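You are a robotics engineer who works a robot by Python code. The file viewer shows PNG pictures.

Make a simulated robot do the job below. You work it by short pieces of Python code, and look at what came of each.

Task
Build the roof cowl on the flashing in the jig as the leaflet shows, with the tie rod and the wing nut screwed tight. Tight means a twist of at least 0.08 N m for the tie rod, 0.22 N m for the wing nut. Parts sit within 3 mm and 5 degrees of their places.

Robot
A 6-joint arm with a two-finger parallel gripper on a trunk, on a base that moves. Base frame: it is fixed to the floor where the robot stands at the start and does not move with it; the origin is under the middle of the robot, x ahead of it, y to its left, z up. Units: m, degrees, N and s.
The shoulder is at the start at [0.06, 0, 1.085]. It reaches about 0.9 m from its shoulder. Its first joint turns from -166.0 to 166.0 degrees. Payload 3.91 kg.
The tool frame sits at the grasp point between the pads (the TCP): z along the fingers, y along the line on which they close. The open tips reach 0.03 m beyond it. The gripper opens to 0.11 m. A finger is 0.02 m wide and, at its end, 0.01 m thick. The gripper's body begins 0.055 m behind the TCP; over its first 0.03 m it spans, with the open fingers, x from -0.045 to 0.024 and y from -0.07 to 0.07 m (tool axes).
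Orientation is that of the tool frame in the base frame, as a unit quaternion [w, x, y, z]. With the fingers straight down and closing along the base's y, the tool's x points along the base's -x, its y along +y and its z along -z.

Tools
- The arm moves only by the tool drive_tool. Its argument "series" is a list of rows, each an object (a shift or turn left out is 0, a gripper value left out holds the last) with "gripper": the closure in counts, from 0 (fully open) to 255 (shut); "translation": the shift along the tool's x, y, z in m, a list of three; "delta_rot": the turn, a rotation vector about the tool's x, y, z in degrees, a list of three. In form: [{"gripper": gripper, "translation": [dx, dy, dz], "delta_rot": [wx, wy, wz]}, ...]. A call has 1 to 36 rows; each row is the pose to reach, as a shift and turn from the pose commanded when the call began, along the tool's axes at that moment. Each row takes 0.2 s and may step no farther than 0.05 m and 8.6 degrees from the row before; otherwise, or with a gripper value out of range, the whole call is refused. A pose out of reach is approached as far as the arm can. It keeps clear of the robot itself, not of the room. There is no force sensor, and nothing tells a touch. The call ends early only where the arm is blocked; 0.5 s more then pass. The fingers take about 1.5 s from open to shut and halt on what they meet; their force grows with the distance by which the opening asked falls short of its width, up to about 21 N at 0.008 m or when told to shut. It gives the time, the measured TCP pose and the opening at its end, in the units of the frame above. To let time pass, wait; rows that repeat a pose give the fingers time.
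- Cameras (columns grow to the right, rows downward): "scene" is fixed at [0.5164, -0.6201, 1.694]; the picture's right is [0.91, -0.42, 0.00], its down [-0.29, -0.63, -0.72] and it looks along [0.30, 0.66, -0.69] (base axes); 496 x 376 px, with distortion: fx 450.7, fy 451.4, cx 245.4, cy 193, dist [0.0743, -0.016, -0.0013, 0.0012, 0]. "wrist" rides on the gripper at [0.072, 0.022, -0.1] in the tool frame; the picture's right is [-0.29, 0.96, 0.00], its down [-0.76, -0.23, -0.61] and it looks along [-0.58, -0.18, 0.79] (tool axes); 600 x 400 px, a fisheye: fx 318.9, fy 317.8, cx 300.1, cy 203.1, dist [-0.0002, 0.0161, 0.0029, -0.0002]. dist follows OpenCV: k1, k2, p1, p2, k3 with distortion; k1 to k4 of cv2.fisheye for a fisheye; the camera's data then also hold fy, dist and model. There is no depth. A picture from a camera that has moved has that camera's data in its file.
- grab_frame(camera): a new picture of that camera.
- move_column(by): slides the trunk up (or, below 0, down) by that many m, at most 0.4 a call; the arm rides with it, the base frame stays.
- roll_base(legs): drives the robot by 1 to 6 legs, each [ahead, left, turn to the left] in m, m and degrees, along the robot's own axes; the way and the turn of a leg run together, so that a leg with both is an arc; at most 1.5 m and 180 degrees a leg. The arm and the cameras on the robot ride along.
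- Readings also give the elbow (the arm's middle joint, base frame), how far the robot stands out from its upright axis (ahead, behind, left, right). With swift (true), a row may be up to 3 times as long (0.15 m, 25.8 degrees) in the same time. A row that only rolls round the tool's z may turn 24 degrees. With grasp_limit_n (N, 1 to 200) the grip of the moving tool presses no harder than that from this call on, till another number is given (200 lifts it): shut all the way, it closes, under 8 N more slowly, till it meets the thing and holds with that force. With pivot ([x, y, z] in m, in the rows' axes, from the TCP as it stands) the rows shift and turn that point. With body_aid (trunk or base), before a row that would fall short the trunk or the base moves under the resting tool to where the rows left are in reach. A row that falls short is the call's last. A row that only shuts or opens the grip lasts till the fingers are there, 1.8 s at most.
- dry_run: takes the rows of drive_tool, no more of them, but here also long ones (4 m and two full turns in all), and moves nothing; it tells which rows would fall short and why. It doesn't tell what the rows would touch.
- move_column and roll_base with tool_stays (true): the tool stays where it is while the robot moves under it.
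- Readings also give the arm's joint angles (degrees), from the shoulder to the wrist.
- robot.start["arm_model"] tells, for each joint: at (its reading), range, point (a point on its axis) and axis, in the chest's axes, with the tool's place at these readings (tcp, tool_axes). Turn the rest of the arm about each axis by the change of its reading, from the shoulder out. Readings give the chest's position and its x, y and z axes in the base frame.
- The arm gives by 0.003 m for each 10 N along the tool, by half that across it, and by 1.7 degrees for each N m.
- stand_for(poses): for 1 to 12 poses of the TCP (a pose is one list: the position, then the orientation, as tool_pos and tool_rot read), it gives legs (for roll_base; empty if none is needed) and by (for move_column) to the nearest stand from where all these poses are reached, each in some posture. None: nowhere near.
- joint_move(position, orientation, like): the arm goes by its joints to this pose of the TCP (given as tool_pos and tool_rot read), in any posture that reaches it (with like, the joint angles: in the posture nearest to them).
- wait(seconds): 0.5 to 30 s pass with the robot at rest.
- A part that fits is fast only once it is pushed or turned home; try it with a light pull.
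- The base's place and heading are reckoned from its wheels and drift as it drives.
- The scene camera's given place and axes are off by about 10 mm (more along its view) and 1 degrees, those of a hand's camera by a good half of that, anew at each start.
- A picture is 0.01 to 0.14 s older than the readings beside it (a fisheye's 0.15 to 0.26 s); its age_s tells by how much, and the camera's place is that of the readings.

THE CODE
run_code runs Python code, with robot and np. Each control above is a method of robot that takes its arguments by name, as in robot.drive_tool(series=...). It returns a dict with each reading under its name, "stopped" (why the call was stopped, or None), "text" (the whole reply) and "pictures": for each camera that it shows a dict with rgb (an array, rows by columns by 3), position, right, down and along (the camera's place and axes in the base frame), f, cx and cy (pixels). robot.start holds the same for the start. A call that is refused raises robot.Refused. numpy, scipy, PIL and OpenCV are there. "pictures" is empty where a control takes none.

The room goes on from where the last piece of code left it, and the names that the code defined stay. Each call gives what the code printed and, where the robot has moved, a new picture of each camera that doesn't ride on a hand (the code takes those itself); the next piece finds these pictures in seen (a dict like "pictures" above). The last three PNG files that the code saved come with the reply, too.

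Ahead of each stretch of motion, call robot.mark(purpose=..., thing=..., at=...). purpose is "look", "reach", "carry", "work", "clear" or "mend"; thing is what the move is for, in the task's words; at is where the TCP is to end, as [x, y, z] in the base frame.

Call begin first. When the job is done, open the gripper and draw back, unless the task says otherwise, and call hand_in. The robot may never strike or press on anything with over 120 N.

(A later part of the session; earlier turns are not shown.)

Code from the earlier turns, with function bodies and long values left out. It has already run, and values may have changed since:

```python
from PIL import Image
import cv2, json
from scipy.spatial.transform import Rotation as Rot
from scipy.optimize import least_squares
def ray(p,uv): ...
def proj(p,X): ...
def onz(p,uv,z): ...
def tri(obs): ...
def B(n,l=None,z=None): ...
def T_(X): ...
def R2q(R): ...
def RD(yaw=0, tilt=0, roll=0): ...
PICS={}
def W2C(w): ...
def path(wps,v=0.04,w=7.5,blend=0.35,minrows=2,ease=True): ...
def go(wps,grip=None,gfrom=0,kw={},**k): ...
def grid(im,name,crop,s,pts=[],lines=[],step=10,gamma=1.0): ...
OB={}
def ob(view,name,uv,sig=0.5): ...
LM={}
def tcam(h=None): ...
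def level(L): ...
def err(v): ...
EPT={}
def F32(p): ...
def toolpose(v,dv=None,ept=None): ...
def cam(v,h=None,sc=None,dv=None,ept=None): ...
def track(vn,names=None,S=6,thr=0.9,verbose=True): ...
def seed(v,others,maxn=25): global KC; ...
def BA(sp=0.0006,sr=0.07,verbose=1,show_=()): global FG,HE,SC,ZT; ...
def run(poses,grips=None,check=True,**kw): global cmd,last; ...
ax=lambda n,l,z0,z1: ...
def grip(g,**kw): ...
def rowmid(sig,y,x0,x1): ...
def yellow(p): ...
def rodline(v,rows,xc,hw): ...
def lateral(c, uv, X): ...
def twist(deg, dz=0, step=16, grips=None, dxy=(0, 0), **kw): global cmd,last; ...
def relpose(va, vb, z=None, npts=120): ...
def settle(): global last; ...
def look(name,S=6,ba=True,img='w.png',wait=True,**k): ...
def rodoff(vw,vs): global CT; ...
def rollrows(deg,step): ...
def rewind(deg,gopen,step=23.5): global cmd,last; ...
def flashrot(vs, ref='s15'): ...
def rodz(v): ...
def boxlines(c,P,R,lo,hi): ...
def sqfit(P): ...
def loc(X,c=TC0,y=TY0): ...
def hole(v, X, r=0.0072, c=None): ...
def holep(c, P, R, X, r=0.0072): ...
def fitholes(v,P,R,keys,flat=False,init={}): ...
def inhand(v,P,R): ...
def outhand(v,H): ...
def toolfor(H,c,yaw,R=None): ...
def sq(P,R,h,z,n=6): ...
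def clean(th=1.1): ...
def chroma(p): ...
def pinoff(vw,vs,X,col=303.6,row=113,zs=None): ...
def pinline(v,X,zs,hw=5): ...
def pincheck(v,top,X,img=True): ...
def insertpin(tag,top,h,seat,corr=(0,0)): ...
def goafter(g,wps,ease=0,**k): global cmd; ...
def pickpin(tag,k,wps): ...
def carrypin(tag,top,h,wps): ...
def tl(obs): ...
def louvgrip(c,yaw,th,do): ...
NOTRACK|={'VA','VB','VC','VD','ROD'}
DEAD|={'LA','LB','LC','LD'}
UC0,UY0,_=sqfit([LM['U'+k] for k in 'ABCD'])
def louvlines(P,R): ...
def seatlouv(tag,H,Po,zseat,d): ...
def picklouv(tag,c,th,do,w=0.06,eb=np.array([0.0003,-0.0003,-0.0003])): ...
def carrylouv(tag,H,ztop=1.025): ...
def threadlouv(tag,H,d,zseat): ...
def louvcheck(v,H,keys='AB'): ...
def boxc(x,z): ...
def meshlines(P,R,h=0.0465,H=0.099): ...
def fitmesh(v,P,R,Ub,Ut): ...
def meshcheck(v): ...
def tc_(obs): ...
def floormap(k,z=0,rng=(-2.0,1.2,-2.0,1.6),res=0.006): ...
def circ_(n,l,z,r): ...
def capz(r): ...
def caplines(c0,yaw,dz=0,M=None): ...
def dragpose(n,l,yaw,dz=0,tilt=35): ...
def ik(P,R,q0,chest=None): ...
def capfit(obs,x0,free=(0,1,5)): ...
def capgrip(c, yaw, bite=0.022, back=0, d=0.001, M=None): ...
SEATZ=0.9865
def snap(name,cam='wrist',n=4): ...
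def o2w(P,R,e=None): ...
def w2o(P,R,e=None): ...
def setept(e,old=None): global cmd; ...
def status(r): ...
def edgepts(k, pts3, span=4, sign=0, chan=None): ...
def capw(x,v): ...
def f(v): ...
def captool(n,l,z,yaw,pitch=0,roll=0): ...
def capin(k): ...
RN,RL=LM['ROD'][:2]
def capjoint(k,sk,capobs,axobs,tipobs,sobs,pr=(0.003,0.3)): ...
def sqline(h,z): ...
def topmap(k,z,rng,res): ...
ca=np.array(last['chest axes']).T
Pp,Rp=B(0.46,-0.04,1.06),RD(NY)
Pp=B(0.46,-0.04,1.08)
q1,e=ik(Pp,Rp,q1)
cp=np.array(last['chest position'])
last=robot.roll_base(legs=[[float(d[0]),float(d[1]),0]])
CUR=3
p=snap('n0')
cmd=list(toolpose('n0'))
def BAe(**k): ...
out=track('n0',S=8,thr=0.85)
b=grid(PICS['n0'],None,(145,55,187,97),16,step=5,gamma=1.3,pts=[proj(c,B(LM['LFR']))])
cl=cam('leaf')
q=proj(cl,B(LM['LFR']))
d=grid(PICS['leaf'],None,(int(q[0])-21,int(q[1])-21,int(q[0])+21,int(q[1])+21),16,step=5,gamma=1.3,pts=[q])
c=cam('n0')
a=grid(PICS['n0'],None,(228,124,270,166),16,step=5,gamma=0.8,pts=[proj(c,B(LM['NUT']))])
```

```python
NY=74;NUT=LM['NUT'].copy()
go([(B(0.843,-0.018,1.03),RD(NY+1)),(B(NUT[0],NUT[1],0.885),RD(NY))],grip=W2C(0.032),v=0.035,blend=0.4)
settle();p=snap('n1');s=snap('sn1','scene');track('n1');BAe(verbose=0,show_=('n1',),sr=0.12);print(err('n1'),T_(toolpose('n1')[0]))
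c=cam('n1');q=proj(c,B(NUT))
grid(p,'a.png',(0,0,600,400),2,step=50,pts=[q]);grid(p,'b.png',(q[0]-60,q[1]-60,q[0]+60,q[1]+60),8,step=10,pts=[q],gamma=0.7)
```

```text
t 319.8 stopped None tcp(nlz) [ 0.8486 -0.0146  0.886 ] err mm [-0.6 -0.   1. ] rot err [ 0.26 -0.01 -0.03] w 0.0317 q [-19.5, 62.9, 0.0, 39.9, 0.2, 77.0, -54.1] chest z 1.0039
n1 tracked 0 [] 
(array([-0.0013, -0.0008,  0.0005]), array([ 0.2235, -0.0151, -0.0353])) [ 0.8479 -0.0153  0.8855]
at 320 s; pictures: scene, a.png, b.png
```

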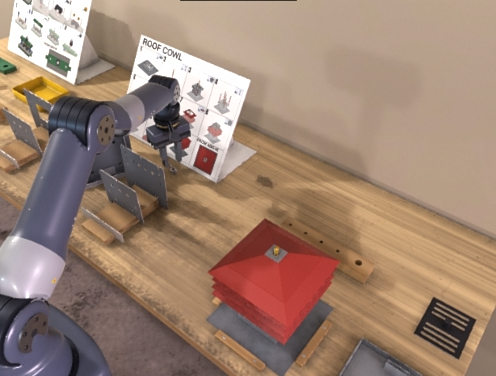

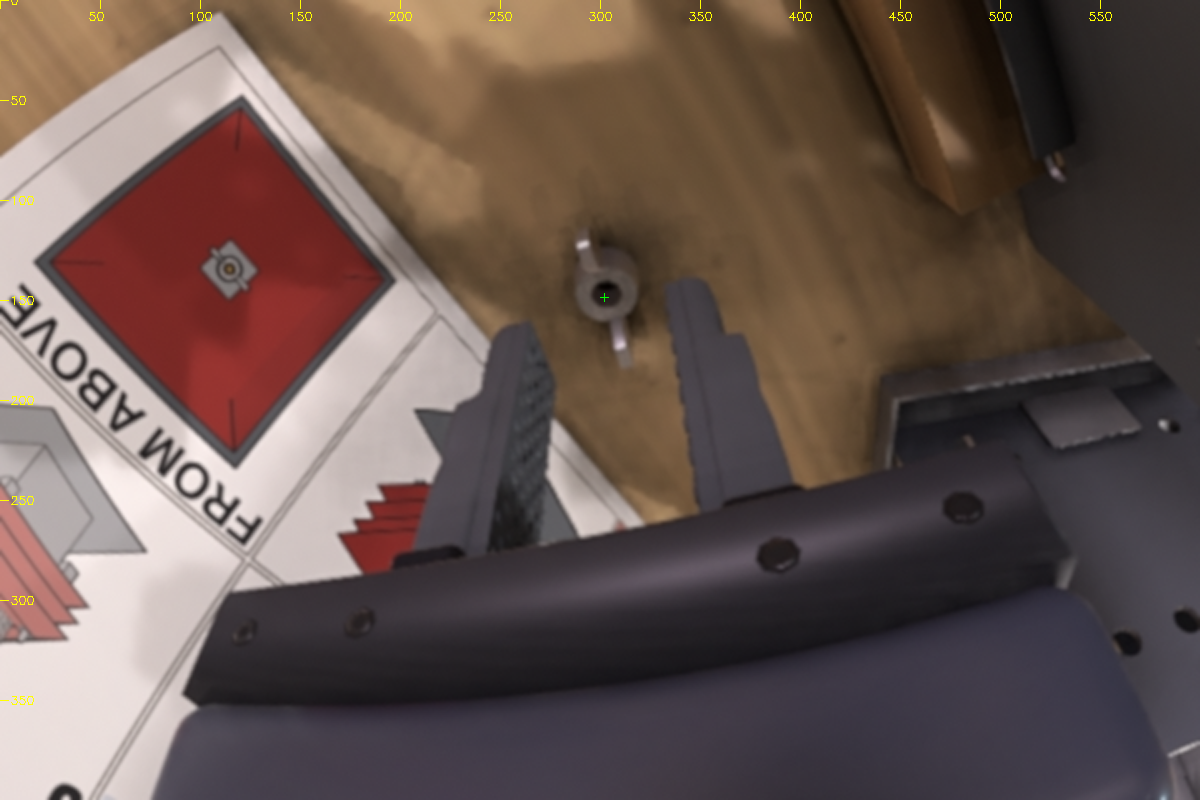

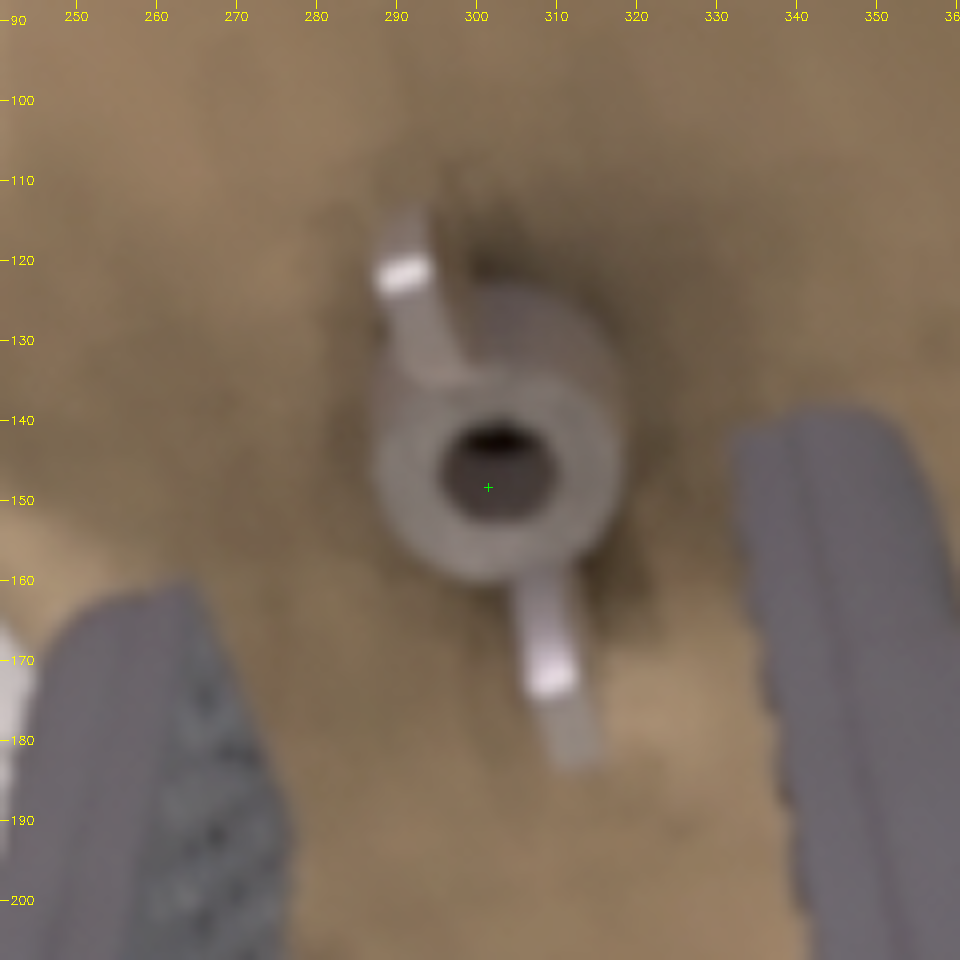

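```python
def ring(n,l,z,r,a0=0,a1=360,k=48): return np.array([B(n+r*np.cos(t),l+r*np.sin(t),z) for t in np.radians(np.linspace(a0,a1,k))])
X,r=tri([(cam('n1'),(302.9,146.7)),(cam('n0'),(249.2,144.0))]);print(T_(X),r)
c=cam('n1')
def dist(c,R3,pts):
    q=proj(c,R3);return np.array([ (lambda d:d.min())(np.linalg.norm(q-np.array(p_),axis=1)) for p_ in pts])
def polar(c,z,pts,v): return np.array([np.linalg.norm(T_(onz(c,p_,z))[:2]-v[:2]) for p_ in pts])
top=[(287.3,146),(318.4,144),(301,160.1),(292,156.8),(316,152.5),(305,133.8),(313,136.8)];hol=[(295.5,146.8),(310.3,146.5),(302.8,139.9),(302.8,153)];bot=[(303,122.5),(311,125),(316.5,131)]
for zb in (0.819,0.820):
    f=lambda v:np.r_[polar(c,v[2],top,v)-v[3],polar(c,v[2],hol,v)-v[4],polar(c,zb,bot,v)-v[3]]*1000
    s_=least_squares(f,[0.849,-0.0146,0.832,0.0085,0.004],x_scale=1e-3);print(zb,s_.x.round(4),s_.fun.round(2))
NUTF=s_.x.copy()
for z in (0.840,0.843,0.846): 
    a,b=T_(onz(c,(291,121.8),z)),T_(onz(c,(309.6,172.2),z));print(z,a.round(4),b.round(4),((a+b)/2).round(4),np.degrees(np.arctan2(*(b-a)[:2])).round(1),T_(onz(c,(313,183.5),z)).round(4))
P,R=toolpose('n1');print('in tool',R.T@(B(NUTF[:3])-P))
```

```text
[ 0.8474 -0.0159  0.8356] [array([0. , 0.6]), array([ 0. , -0.3])]
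0.819 [ 0.8478 -0.0155  0.8339  0.0085  0.0041] [ 0.07  0.33  0.02  0.25 -0.28 -0.37 -0.13 -0.09  0.09  0.23 -0.23 -0.   -0.07  0.18]
0.82 [ 0.8476 -0.0159  0.8349  0.0084  0.0041] [ 0.06  0.32  0.02  0.24 -0.28 -0.37 -0.13 -0.09  0.09  0.23 -0.23 -0.   -0.07  0.18]
0.84 [ 0.8433 -0.0335  0.84  ] [ 0.8515 -0.0027  0.84  ] [ 0.8474 -0.0181  0.84  ] 14.9 [0.8539 0.0048 0.84  ]
0.843 [ 0.8426 -0.0345  0.843 ] [ 0.8506 -0.0043  0.843 ] [ 0.8466 -0.0194  0.843 ] 14.9 [0.8529 0.003  0.843 ]
0.846 [ 0.8418 -0.0355  0.846 ] [ 0.8496 -0.0059  0.846 ] [ 0.8457 -0.0207  0.846 ] 14.9 [0.8519 0.0013 0.846 ]
in tool [0.0008 0.0001 0.0506]
at 320 s; pictures: none, as the robot has not moved
```

```python
NY=75
go([(B(0.8483,-0.0153,0.8532),RD(NY))],v=0.012)
settle();p=snap('n2');print(err('n2'),T_(toolpose('n2')[0]))
c=cam('n2');P,R=toolpose('n2');q=proj(c,B(NUTF[:3]));print('in tool',R.T@(B(NUTF[:3])-P))
grid(p,'b.png',(q[0]-70,q[1]-70,q[0]+70,q[1]+70),7,step=10,pts=[q],lines=[proj(c,ring(*NUTF[:4])),proj(c,ring(NUTF[0],NUTF[1],0.82,NUTF[3],180,360))],gamma=0.6)
```

```text
t 321.7 stopped None tcp(nlz) [ 0.8488 -0.0151  0.8512] err mm [ 0.5  0.2 -2. ] rot err [0.1  0.05 0.02] w 0.0317 q [-19.5, 65.4, 0.0, 41.1, 0.1, 73.5, -55.2] chest z 1.0039
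(array([ 0.0001, -0.0003, -0.0011]), array([0.0383, 0.0854, 0.0061])) [ 0.8484 -0.0156  0.8521]
in tool [0.0005 0.0007 0.0173]
at 322 s; pictures: scene, b.png
```

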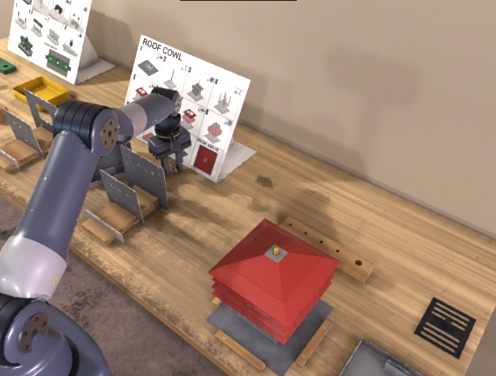

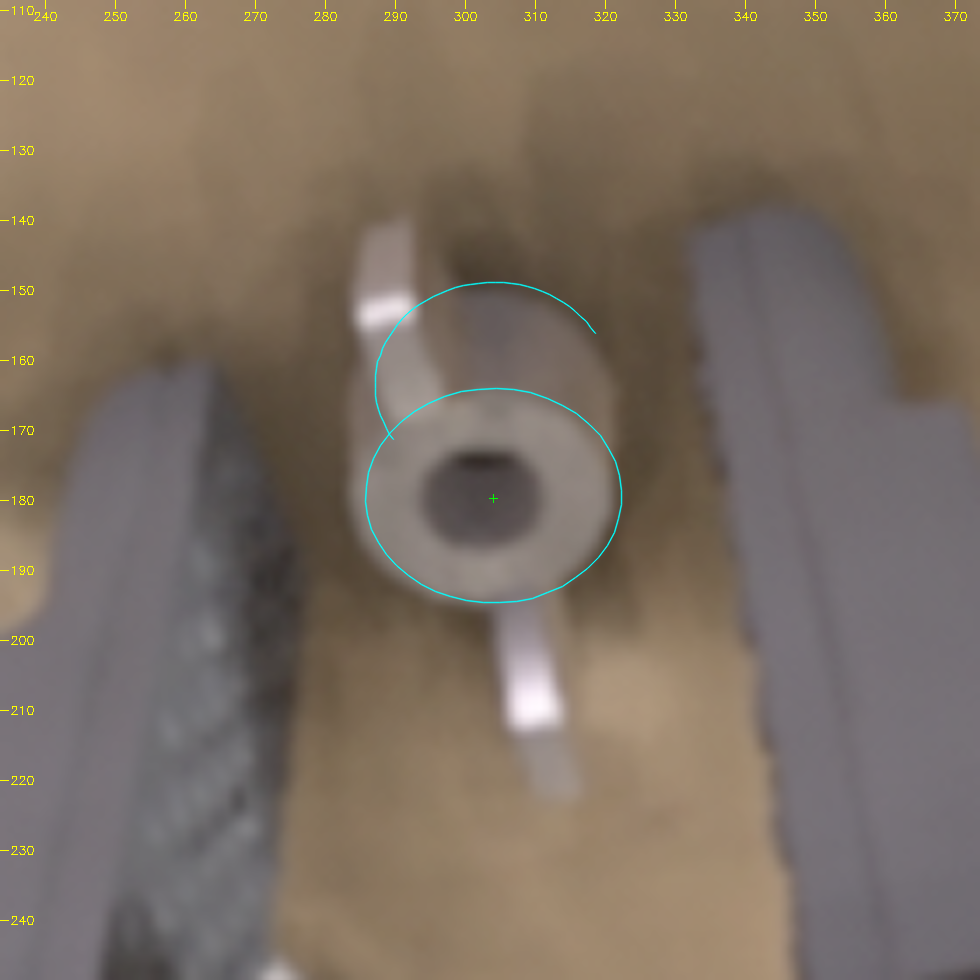

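```python
tc=tcam();d=ray(tc,(302.4,179.8));print('hub top in tool',tc['position']+d*(0.0175-tc['position'][2])/d[2])
grip(255)
print(last['grip_width'])
robot.mark(purpose='carry',thing='wing nut',at=[float(v) for v in B(RN,RL,1.066)])
wps=[(B(0.848,-0.017,0.93),RD(NY)),(B(0.835,-0.07,1.03),RD(NY+6)),(B(0.70,-0.38,1.115),RD(116)),(B(RN,RL,1.112),RD(128)),(B(RN,RL,1.098),RD(128))]
ps=path(wps,v=0.04,w=7,blend=0.4);print(len(ps))
run(ps)
settle();p=snap('n3');s=snap('sn3','scene');track('n3');BAe(verbose=0,show_=('n3',),sr=0.12);print(err('n3'),T_(toolpose('n3')[0]),last['grip_width'])
c=cam('n3');q=proj(c,B(LM['ROD']))
XS=np.r_[UC0[0],UC0[1],SEATZ,0,0,UY0]
grid(p,'a.png',(0,0,600,400),2,step=50,pts=[q],lines=[proj(c,l) for l in caplines(XS,UY0,SEATZ-0.823)]);grid(p,'b.png',(230,80,380,230),7,step=10,pts=[q],gamma=0.7)
```

```text
hub top in tool [ 0.0006 -0.0001  0.0175]
t 322.9 stopped None tcp(nlz) [ 0.8472 -0.0157  0.8526] err mm [-1.1 -0.4 -0.6] rot err [0.1  0.05 0.02] w 0.0174 q [-19.5, 65.3, 0.0, 41.3, 0.1, 73.5, -55.2] chest z 1.0039
0.0174
20
t 328.1 stopped None tcp(nlz) [ 0.6405 -0.514   1.0955] err mm [ 1.3  0.  -2.5] rot err [ 0.1  -0.23  0.08] w 0.0174 q [36.6, 28.0, 0.0, 63.4, 0.2, 88.4, -164.3] chest z 1.0025
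n3 tracked 26 ['LFR', 'N1', 'N2', 'N3'] [-0.0419 -0.0703]
n3 26 rms 0.39 (array([0.1, 0. , 0.4]), array([-0.01,  0.1 , -0.  ])) [('k93', array([-1. ,  1.5]))]
(array([ 0.0011,  0.0002, -0.0026]), array([ 0.072 , -0.178 ,  0.0572])) [ 0.6408 -0.5138  1.0954] 0.0174
at 329 s; pictures: scene, a.png, b.png
```

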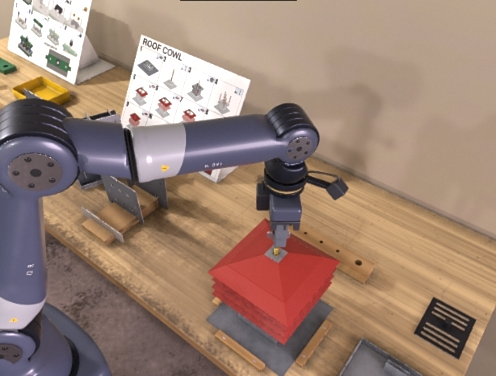

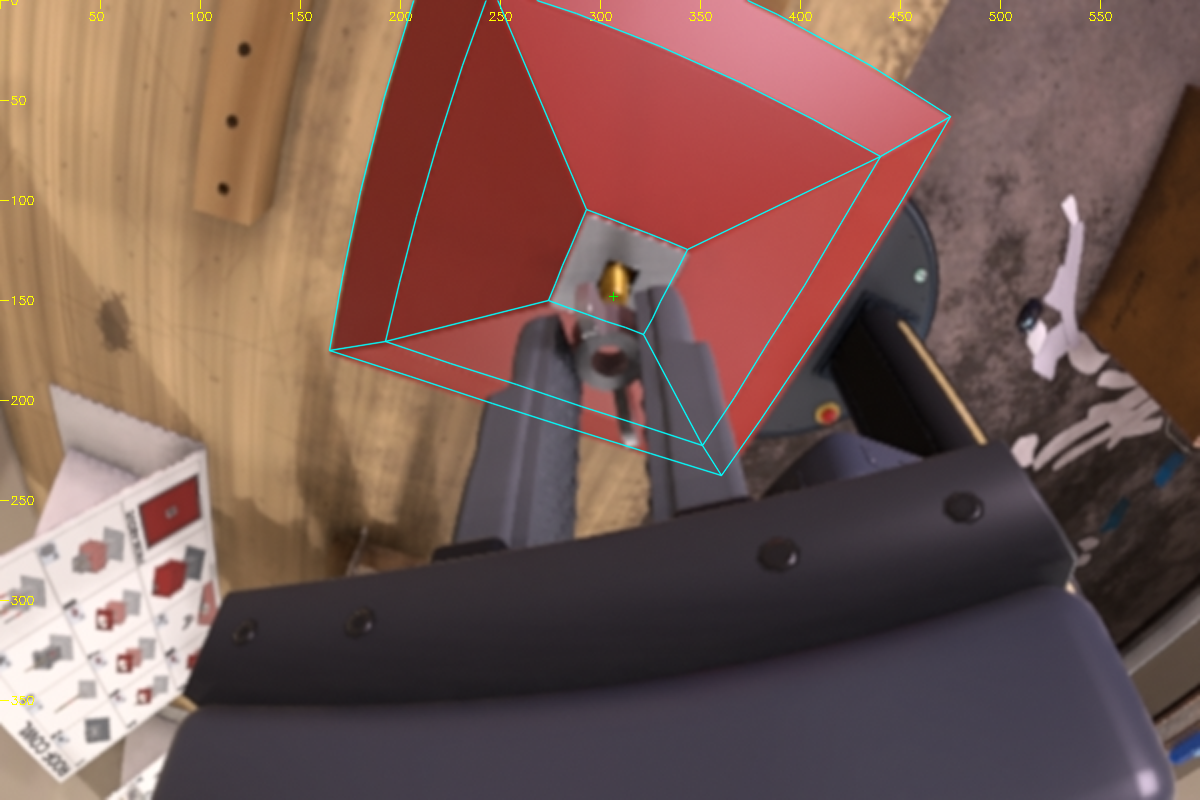

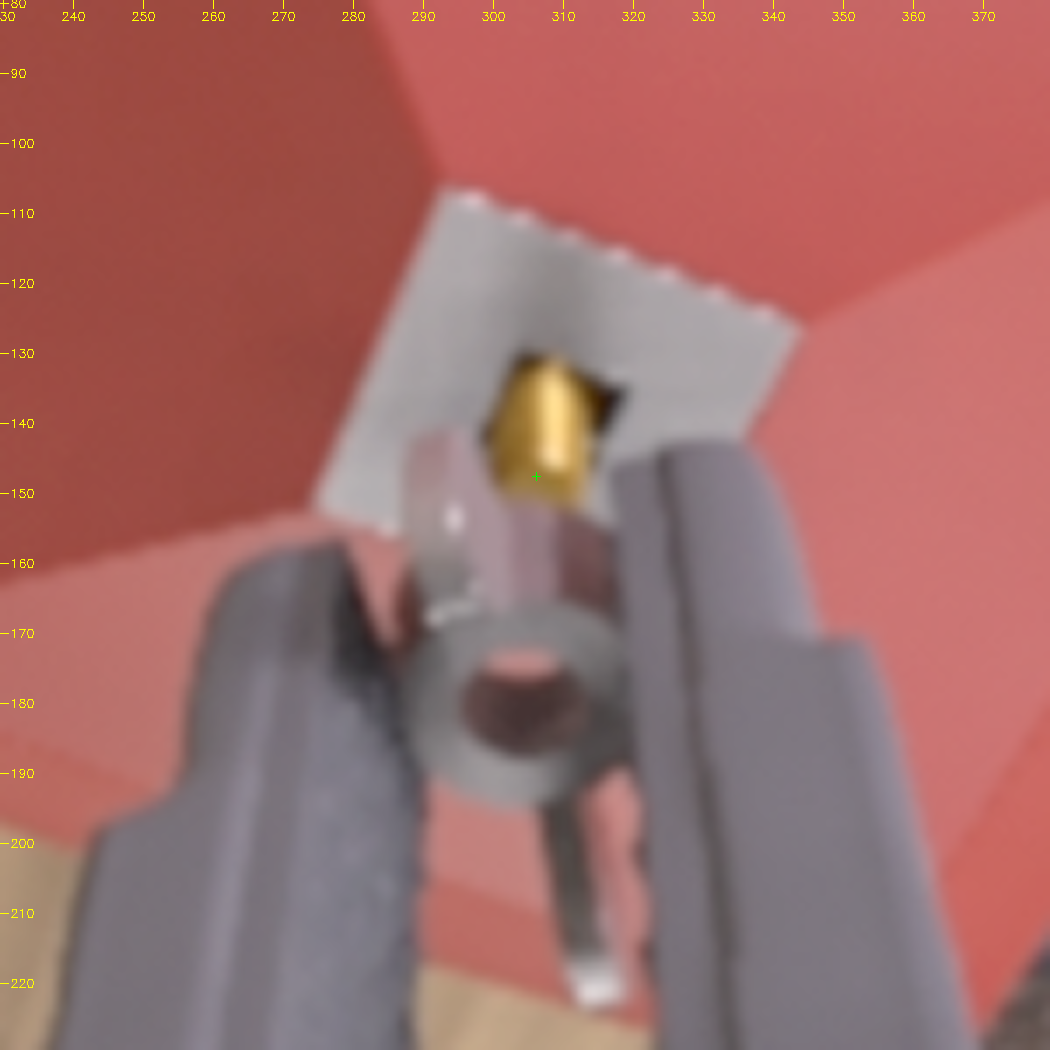

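```python
c=cam('n3');P,R=toolpose('n3');tc=tcam()
d=ray(tc,(304.2,179.8));NT=tc['position']+d*(0.0178-tc['position'][2])/d[2];print('nut top in tool',NT, 'world',T_(P+R@NT))
obs=[('n3','pBR',(292.5,105.5)),('n3','pFR',(344.5,125.5)),('n3','pBL',(274,152.5))]
for q in [(292.5,105.5),(344.5,125.5),(274,152.5),(303.5,129.5),(319.5,135),(297.8,142.5)]: print(q,T_(onz(c,q,1.027)).round(4))
Ls=[proj(c,ring(RN,RL,z,0.0039)) for z in (1.027,1.0415)]
a=grid(PICS['n3'],None,(280,115,335,170),16,step=5,lines=Ls,gamma=0.8);a0=grid(PICS['n3'],None,(280,115,335,170),16,step=5,gamma=0.8)
Image.fromarray(np.hstack([a,a0])).save('a.png')
cs=cam('sn3')
nl=[proj(cs,np.array([P+R@(NT+[0.0085*np.cos(t),0.0085*np.sin(t),z]) for t in np.linspace(0,6.3,30)])) for z in (0,0.0147)]
Image.fromarray(np.hstack([grid(PICS['sn3'],None,(255,215,305,270),16,step=5,lines=l_,gamma=0.8) for l_ in ([proj(cs,ring(RN,RL,z,0.0039)) for z in (1.027,1.0415)]+nl,[])])).save('b.png')
```

```text
nut top in tool [0.0001 0.0007 0.0178] world [ 0.6404 -0.5143  1.0776]
(292.5, 105.5) [ 0.6534 -0.529   1.027 ]
(344.5, 125.5) [ 0.6205 -0.5287  1.027 ]
(274, 152.5) [ 0.6532 -0.4961  1.027 ]
(303.5, 129.5) [ 0.642  -0.5171  1.027 ]
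(319.5, 135) [ 0.6318 -0.5173  1.027 ]
(297.8, 142.5) [ 0.642  -0.5078  1.027 ]
at 329 s; pictures: a.png, b.png
```

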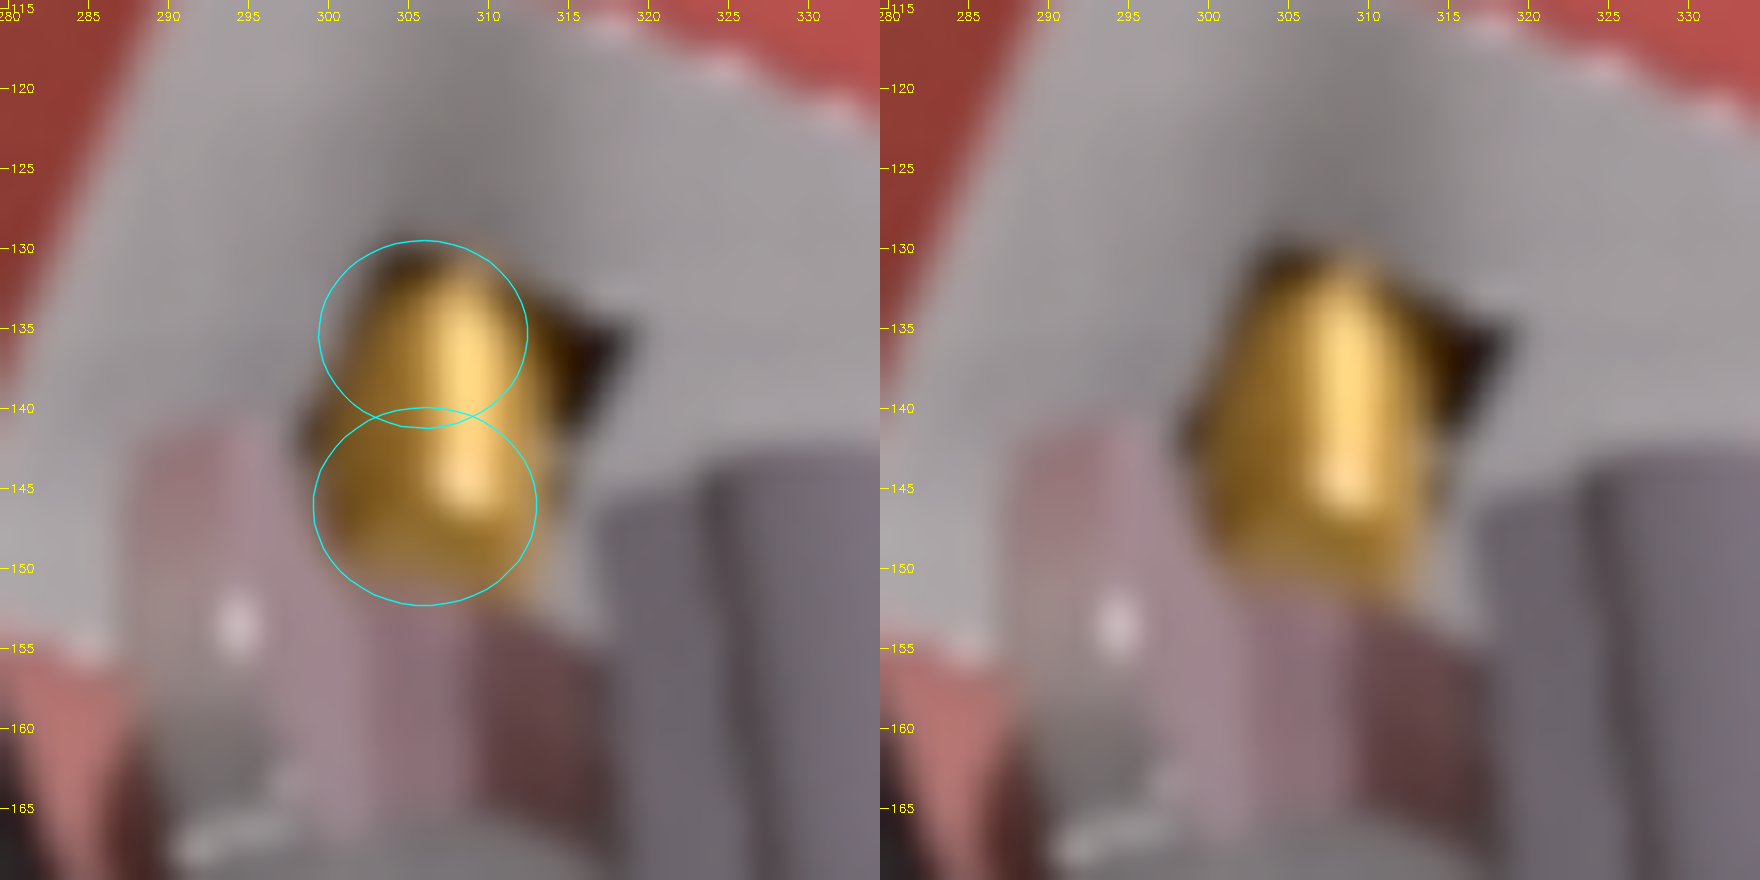

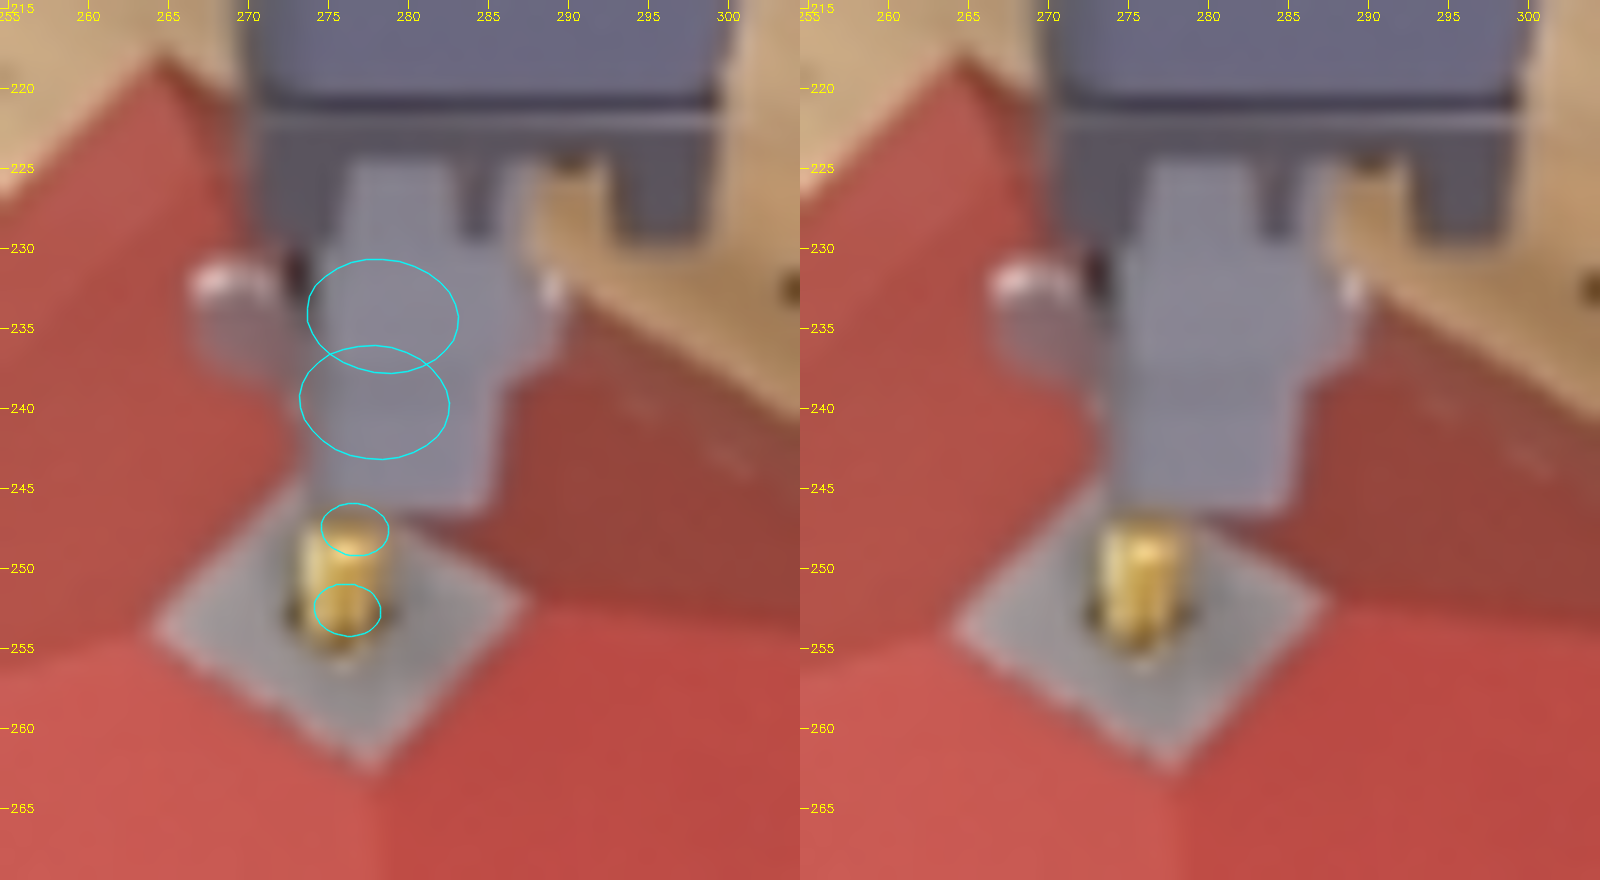

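```python
RX=np.array([0.6384,-0.5133])
go([(B(0.6384,-0.5129,1.0785),RD(128))],v=0.008)
def nutlook(k,img=True,wait=True):
    if wait: settle()
    p=snap(k);s=snap('s'+k,'scene');track(k,verbose=False);BAe(verbose=0,sr=0.12);P,R=toolpose(k);e=err(k)
    print(k,'TCP',T_(P).round(4),'err',(e[0]*1e3).round(1),e[1].round(2),'nut axis',T_(P+R@(NT+[0,0,0.0147])).round(4),'w',last['grip_width'])
    c=cam(k)
    if img:
        a=grid(p,None,(255,110,355,240),7,step=10,gamma=0.75,lines=[proj(c,np.array([B(0.6369+a*0.0164,-0.5125+b*0.0164,1.027) for a,b in ((1,1),(1,-1),(-1,-1),(-1,1),(1,1))]))])
        b=grid(s,None,(250,212,305,277),14,step=5,gamma=0.8)
        Image.fromarray(np.hstack([a,b])).save('a.png')
nutlook('n4')
```

```text
t 329.8 stopped None tcp(nlz) [ 0.6395 -0.5131  1.0777] err mm [ 1.1 -0.2 -0.8] rot err [ 0.1  -0.23  0.12] w 0.0174 q [36.6, 27.9, 0.0, 66.5, 0.2, 85.4, -164.3] chest z 1.0025
n4 TCP [ 0.6387 -0.512   1.0778] err [ 0.2  0.6 -0.7] [ 0.03 -0.19  0.07] nut axis [ 0.6383 -0.5125  1.0453] w 0.0174
at 330 s; pictures: scene, a.png
```

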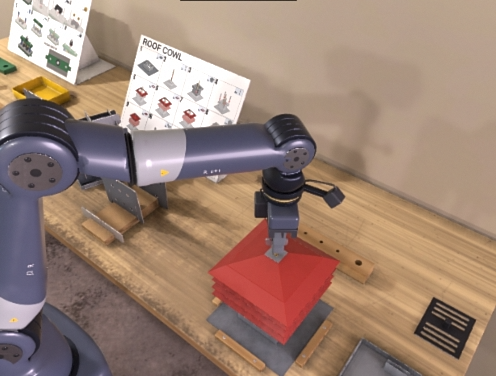

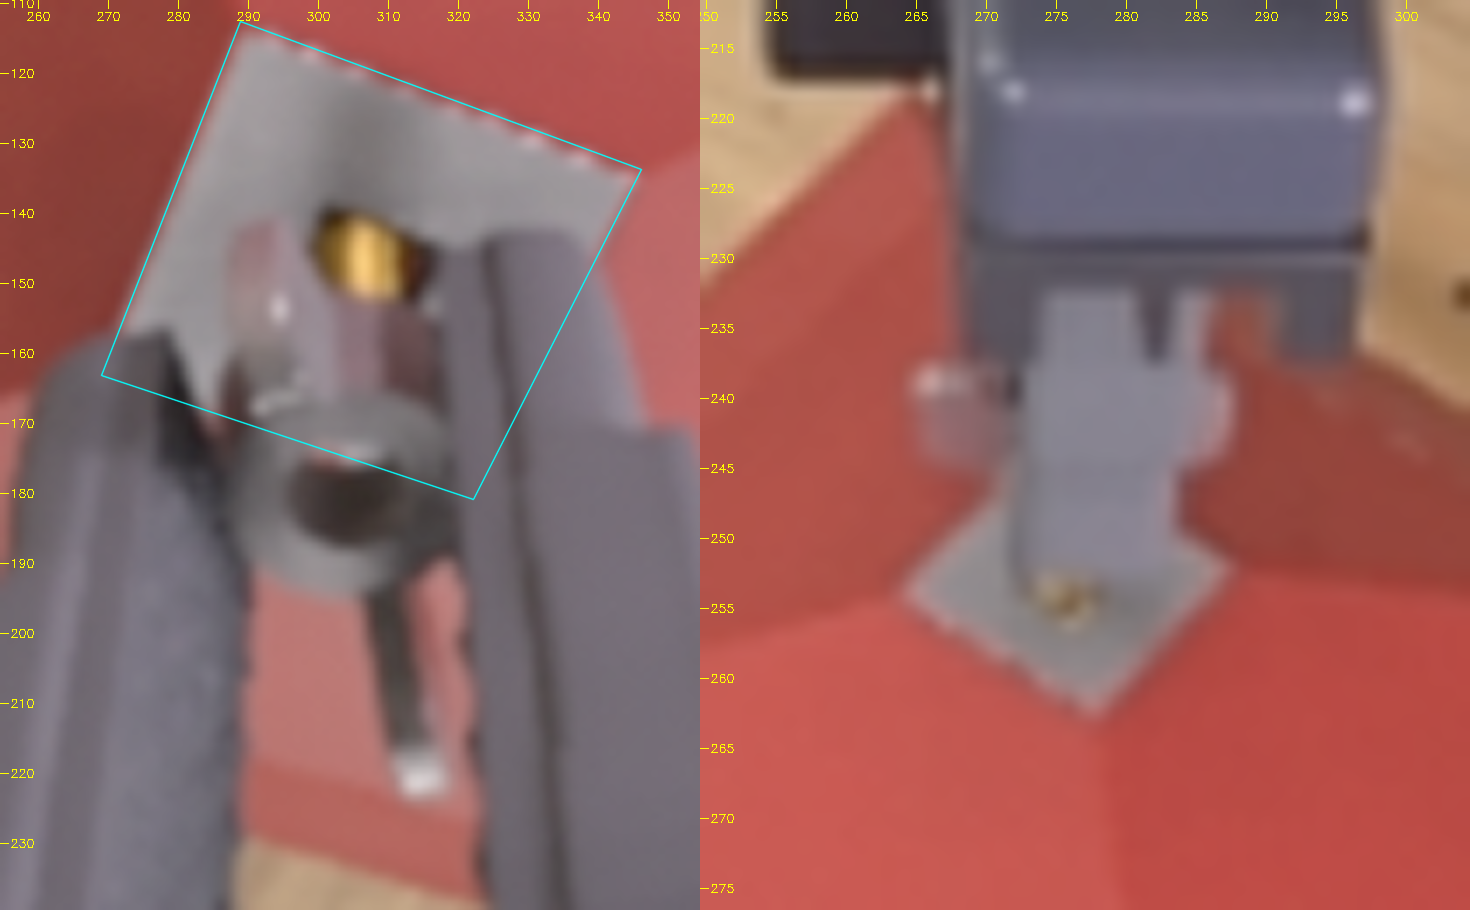

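```python
go([(cmd[0]+B(0,-0.0006,-0.002),cmd[1]),(cmd[0]+B(0,-0.0006,-0.0095),cmd[1])],v=0.003)
nutlook('n5');print(T_(cmd[0]))
```

```text
t 331.5 stopped None tcp(nlz) [ 0.6391 -0.5135  1.0715] err mm [ 0.7 -0.2  2.5] rot err [-0.1  -0.66  0.  ] w 0.0174 q [36.7, 28.0, 0.0, 67.6, 0.2, 83.8, -164.4] chest z 1.0025
n5 TCP [ 0.6389 -0.5132  1.0706] err [0.5 0.2 1.6] [-0.17 -0.58  0.07] nut axis [ 0.6388 -0.5138  1.0381] w 0.0174
[ 0.6383 -0.5134  1.069 ]
at 332 s; pictures: scene, a.png
```

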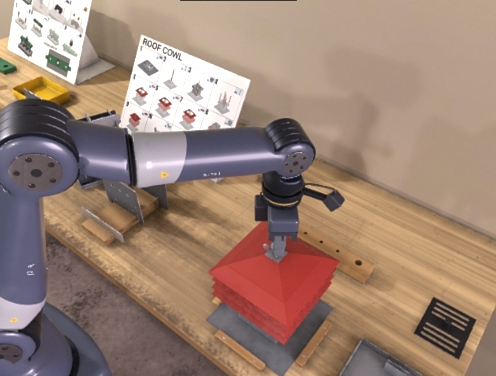

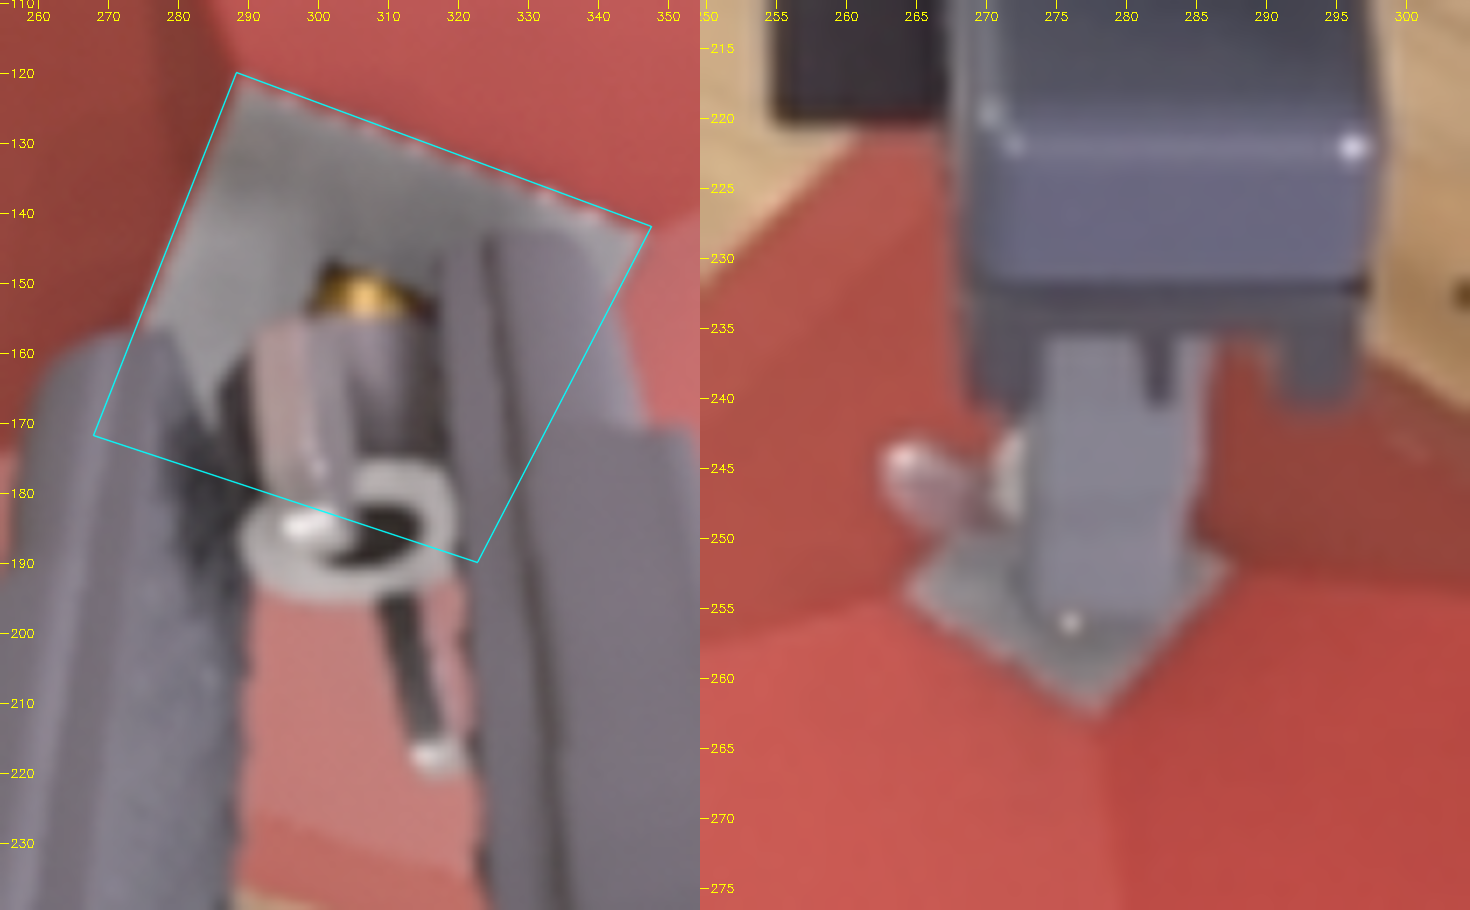

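```python
a=grid(PICS['n5'],None,(275,135,335,230),10,step=5,gamma=0.7);b=grid(PICS['n4'],None,(275,135,335,230),10,step=5,gamma=0.7)
Image.fromarray(np.hstack([b,a])).save('a.png')
Image.fromarray(np.hstack([grid(PICS[k],None,(255,228,297,268),16,step=5,gamma=0.8) for k in ('sn4','sn5')])).save('b.png')
```

```text
at 332 s; pictures: a.png, b.png
```

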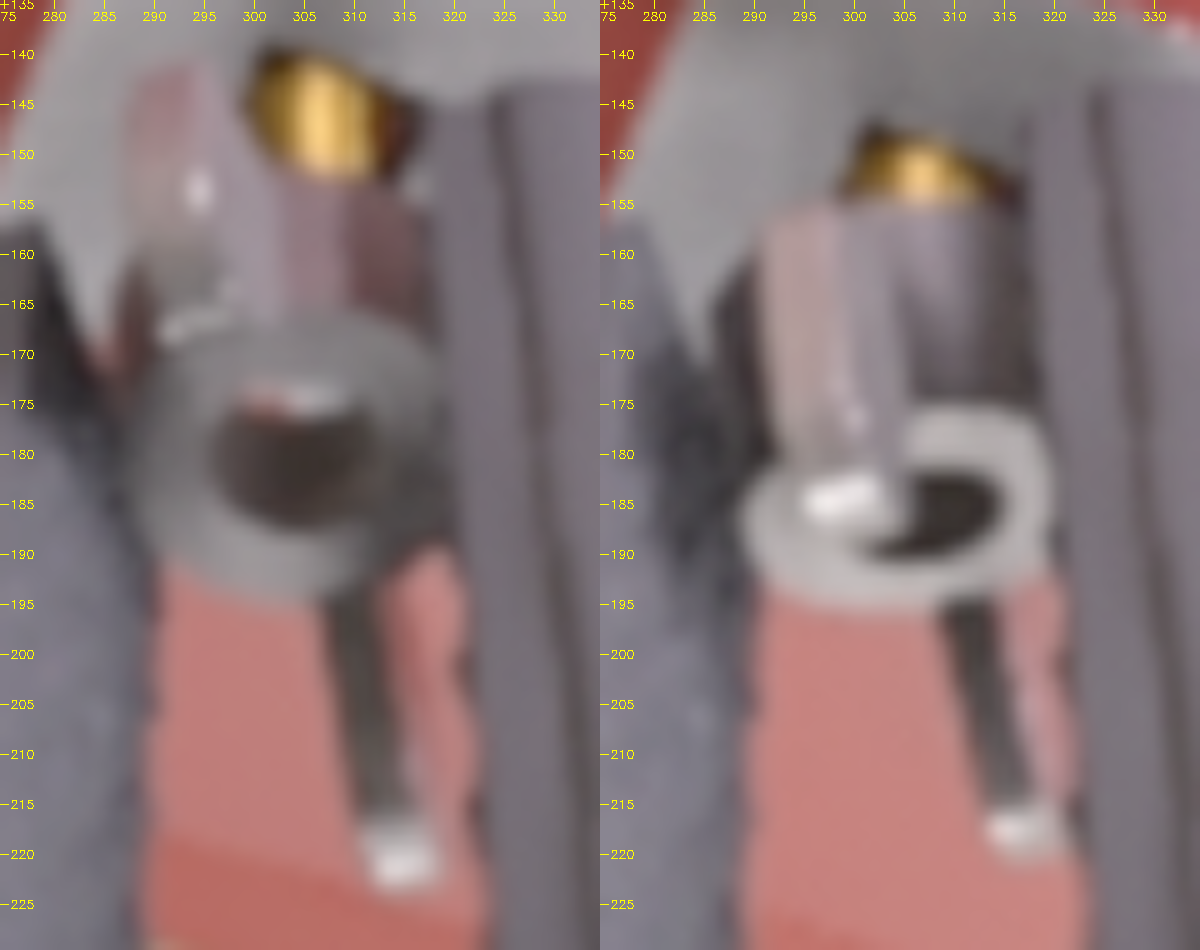

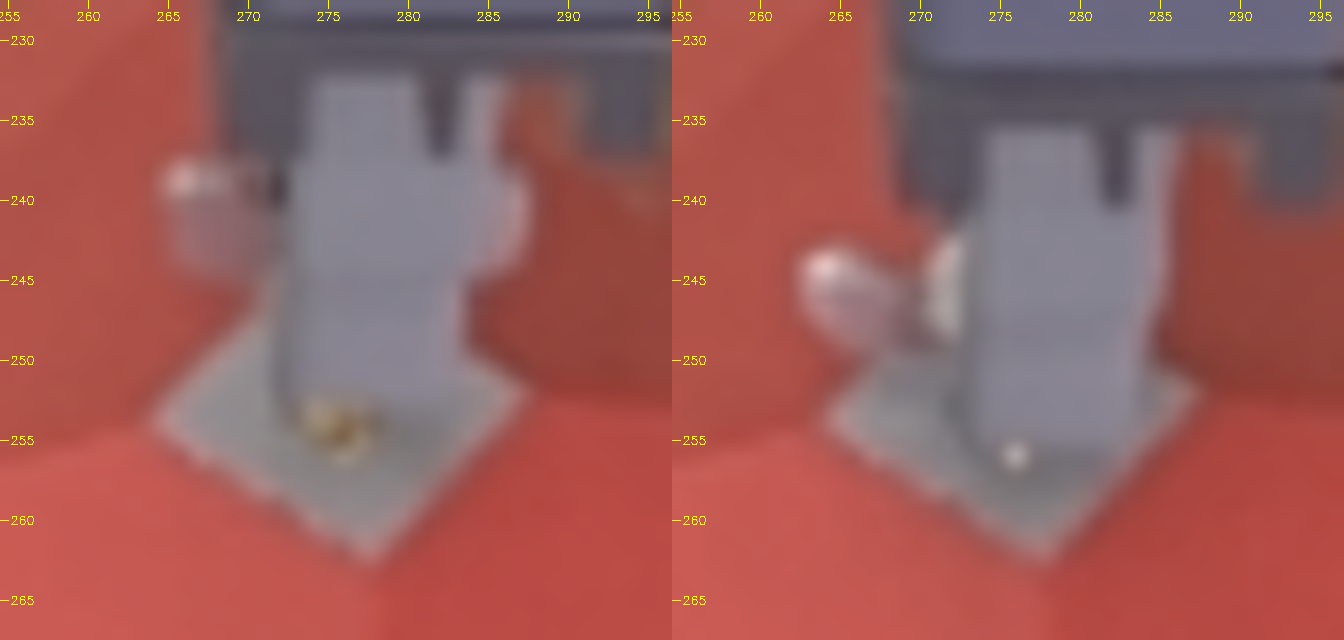

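```python
tc=tcam()
def nutM(v): return Rot.from_euler('yz',[v[3],v[4]],degrees=True).as_matrix() if False else Rot.from_euler('y',v[3],degrees=True).as_matrix()@Rot.from_euler('z',v[4],degrees=True).as_matrix()
def nring(v,r,h,k=720): 
    t=np.linspace(0,2*np.pi,k);return v[:3]+np.c_[r*np.cos(t),r*np.sin(t),np.full(k,h)]@nutM(v).T
def nres(v,r,h,pts):
    M=nutM(v);o=[]
    for q in pts:
        d=M.T@ray(tc,q);p0=M.T@(tc['position']-v[:3]);X=p0+d*(h-p0[2])/d[2];o.append(np.hypot(X[0],X[1])-r)
    return np.array(o)*1000
O4=dict(top=[(287.5,181),(302,194.8),(293,191),(316,187),(306,165.7),(314,167.5)],hol=[(295.5,180),(312.5,180),(304.5,187.8),(304,172.5)],bot=[(306,152.7),(313,154)])
O5=dict(top=[(288.6,186.5),(292,193),(302,195.7),(312,194),(319.7,185),(318,178),(311,174.8)],hol=[(314.5,185),(305,190.7),(310,181.7)],bot=[(306,154.3),(313,155.3)])
def allres(v,g,O): return np.r_[nres(v,g[0],0,O['top']),nres(v,g[1],0,O['hol']),nres(v,g[0],g[2],O['bot'])]
f=lambda u:allres(np.r_[u[:2],0.0178,0,0],u[2:],O4)
s_=least_squares(f,[0,0.0007,0.0085,0.004,0.0147],x_scale=1e-3);print(s_.x.round(4),s_.fun.round(2));G=s_.x[2:];v4=np.r_[s_.x[:2],0.0178,0,0]
P5,R5=toolpose('n5')
for z in (0.014,0.016,0.018,0.020):
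    f=lambda u:allres(np.r_[u[:2],z,u[2],0],G,O5)
    s_=least_squares(f,[-0.003,0.0007,20],x_scale=[1e-3,1e-3,1]);v=np.r_[s_.x[:2],z,s_.x[2],0];bc=v[:3]+nutM(v)@[0,0,G[2]]
    print(z,s_.x.round(4),np.sqrt((s_.fun**2).mean()).round(2),'bottom centre tool',bc.round(4),'world',T_(P5+R5@bc).round(4),'top in scene',proj(cs,P5+R5@(v[:3]+nutM(v)@[-0.0085,0,0])).round(1))
print('rod tip in tool',R5.T@(B(RX[0],RX[1],1.0425)-P5))
P4,R4=toolpose('n4');print('rod tip in tool n4',R4.T@(B(RX[0],RX[1],1.0425)-P4))
```

```text
[0.     0.0004 0.0078 0.0041 0.0131] [-0.28  0.57  0.15 -0.9  -0.01  0.41 -0.27 -0.03  0.23  0.07 -0.26  0.31]
0.014 [-0.0007  0.0006 19.6984] 0.43 bottom centre tool [0.0038 0.0006 0.0263] world [ 0.641  -0.5166  1.0444] top in scene [272.  243.3]
0.016 [-0.0019  0.0003 19.0983] 0.36 bottom centre tool [0.0024 0.0003 0.0283] world [ 0.6404 -0.5153  1.0423] top in scene [271.3 243.9]
0.018 [-0.0031 -0.0001 18.4561] 0.35 bottom centre tool [ 0.001  -0.0001  0.0304] world [ 0.6399 -0.5141  1.0403] top in scene [270.5 244.4]
0.02 [-0.0043 -0.0004 17.7738] 0.39 bottom centre tool [-0.0004 -0.0004  0.0324] world [ 0.6393 -0.5128  1.0382] top in scene [269.8 245. ]
rod tip in tool [-0.0005  0.0006  0.0281]
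rod tip in tool n4 [0.0008 0.0011 0.0352]
at 332 s; pictures: none, as the robot has not moved
```

```python
PV=np.array([0,0,0.030]);piv=cmd[0]+cmd[1]@PV;print(T_(piv))
def pivpose(pv,yaw,tilt): 
    R=RD(yaw,tilt);return pv-R@PV,R
print('nut axis now (down)',T_(R5@nutM([0,0,0,18.3,0])@[0,0,1]),'after',T_(RD(128,18)@nutM([0,0,0,18.3,0])@[0,0,1]))
piv2=piv+[0,0,0.0018]
ps=[pivpose(piv2,128,t) for t in (0.5,2.5,5.5,8.5,11.5,14.5,17,18)]
print(ik(*w2o(*ps[-1]),last['joint angles'])[0].round(1))
robot.mark(purpose='mend',thing='wing nut',at=[float(v) for v in ps[-1][0]])
run(ps)
nutlook('n6')
P,R=toolpose('n6');print('pivot',T_(P+R@PV),'rod tip in tool',R.T@(B(RX[0],RX[1],1.0425)-P))
```

```text
[ 0.6383 -0.5134  1.039 ]
nut axis now (down) [ 0.2032 -0.25   -0.9467] after [ 0.0032 -0.0041 -1.    ]
[  38.7   40.3    0.    50.6    4.4  106.6 -165.7]
t 333.9 stopped None tcp(nlz) [ 0.6445 -0.5206  1.0704] err mm [0.4 0.1 1.1] rot err [ 0.15 -0.1   0.01] w 0.0174 q [38.7, 40.3, 0.0, 50.7, 4.6, 106.5, -165.8] chest z 1.0025
n6 TCP [ 0.6445 -0.5212  1.0688] err [ 0.5 -0.4 -0.5] [ 0.12 -0.07 -0.02] nut axis [ 0.6379 -0.5137  1.0378] w 0.0174
pivot [ 0.6388 -0.5138  1.0403] rod tip in tool [-0.0014  0.      0.0281]
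at 334 s; pictures: scene, a.png
```

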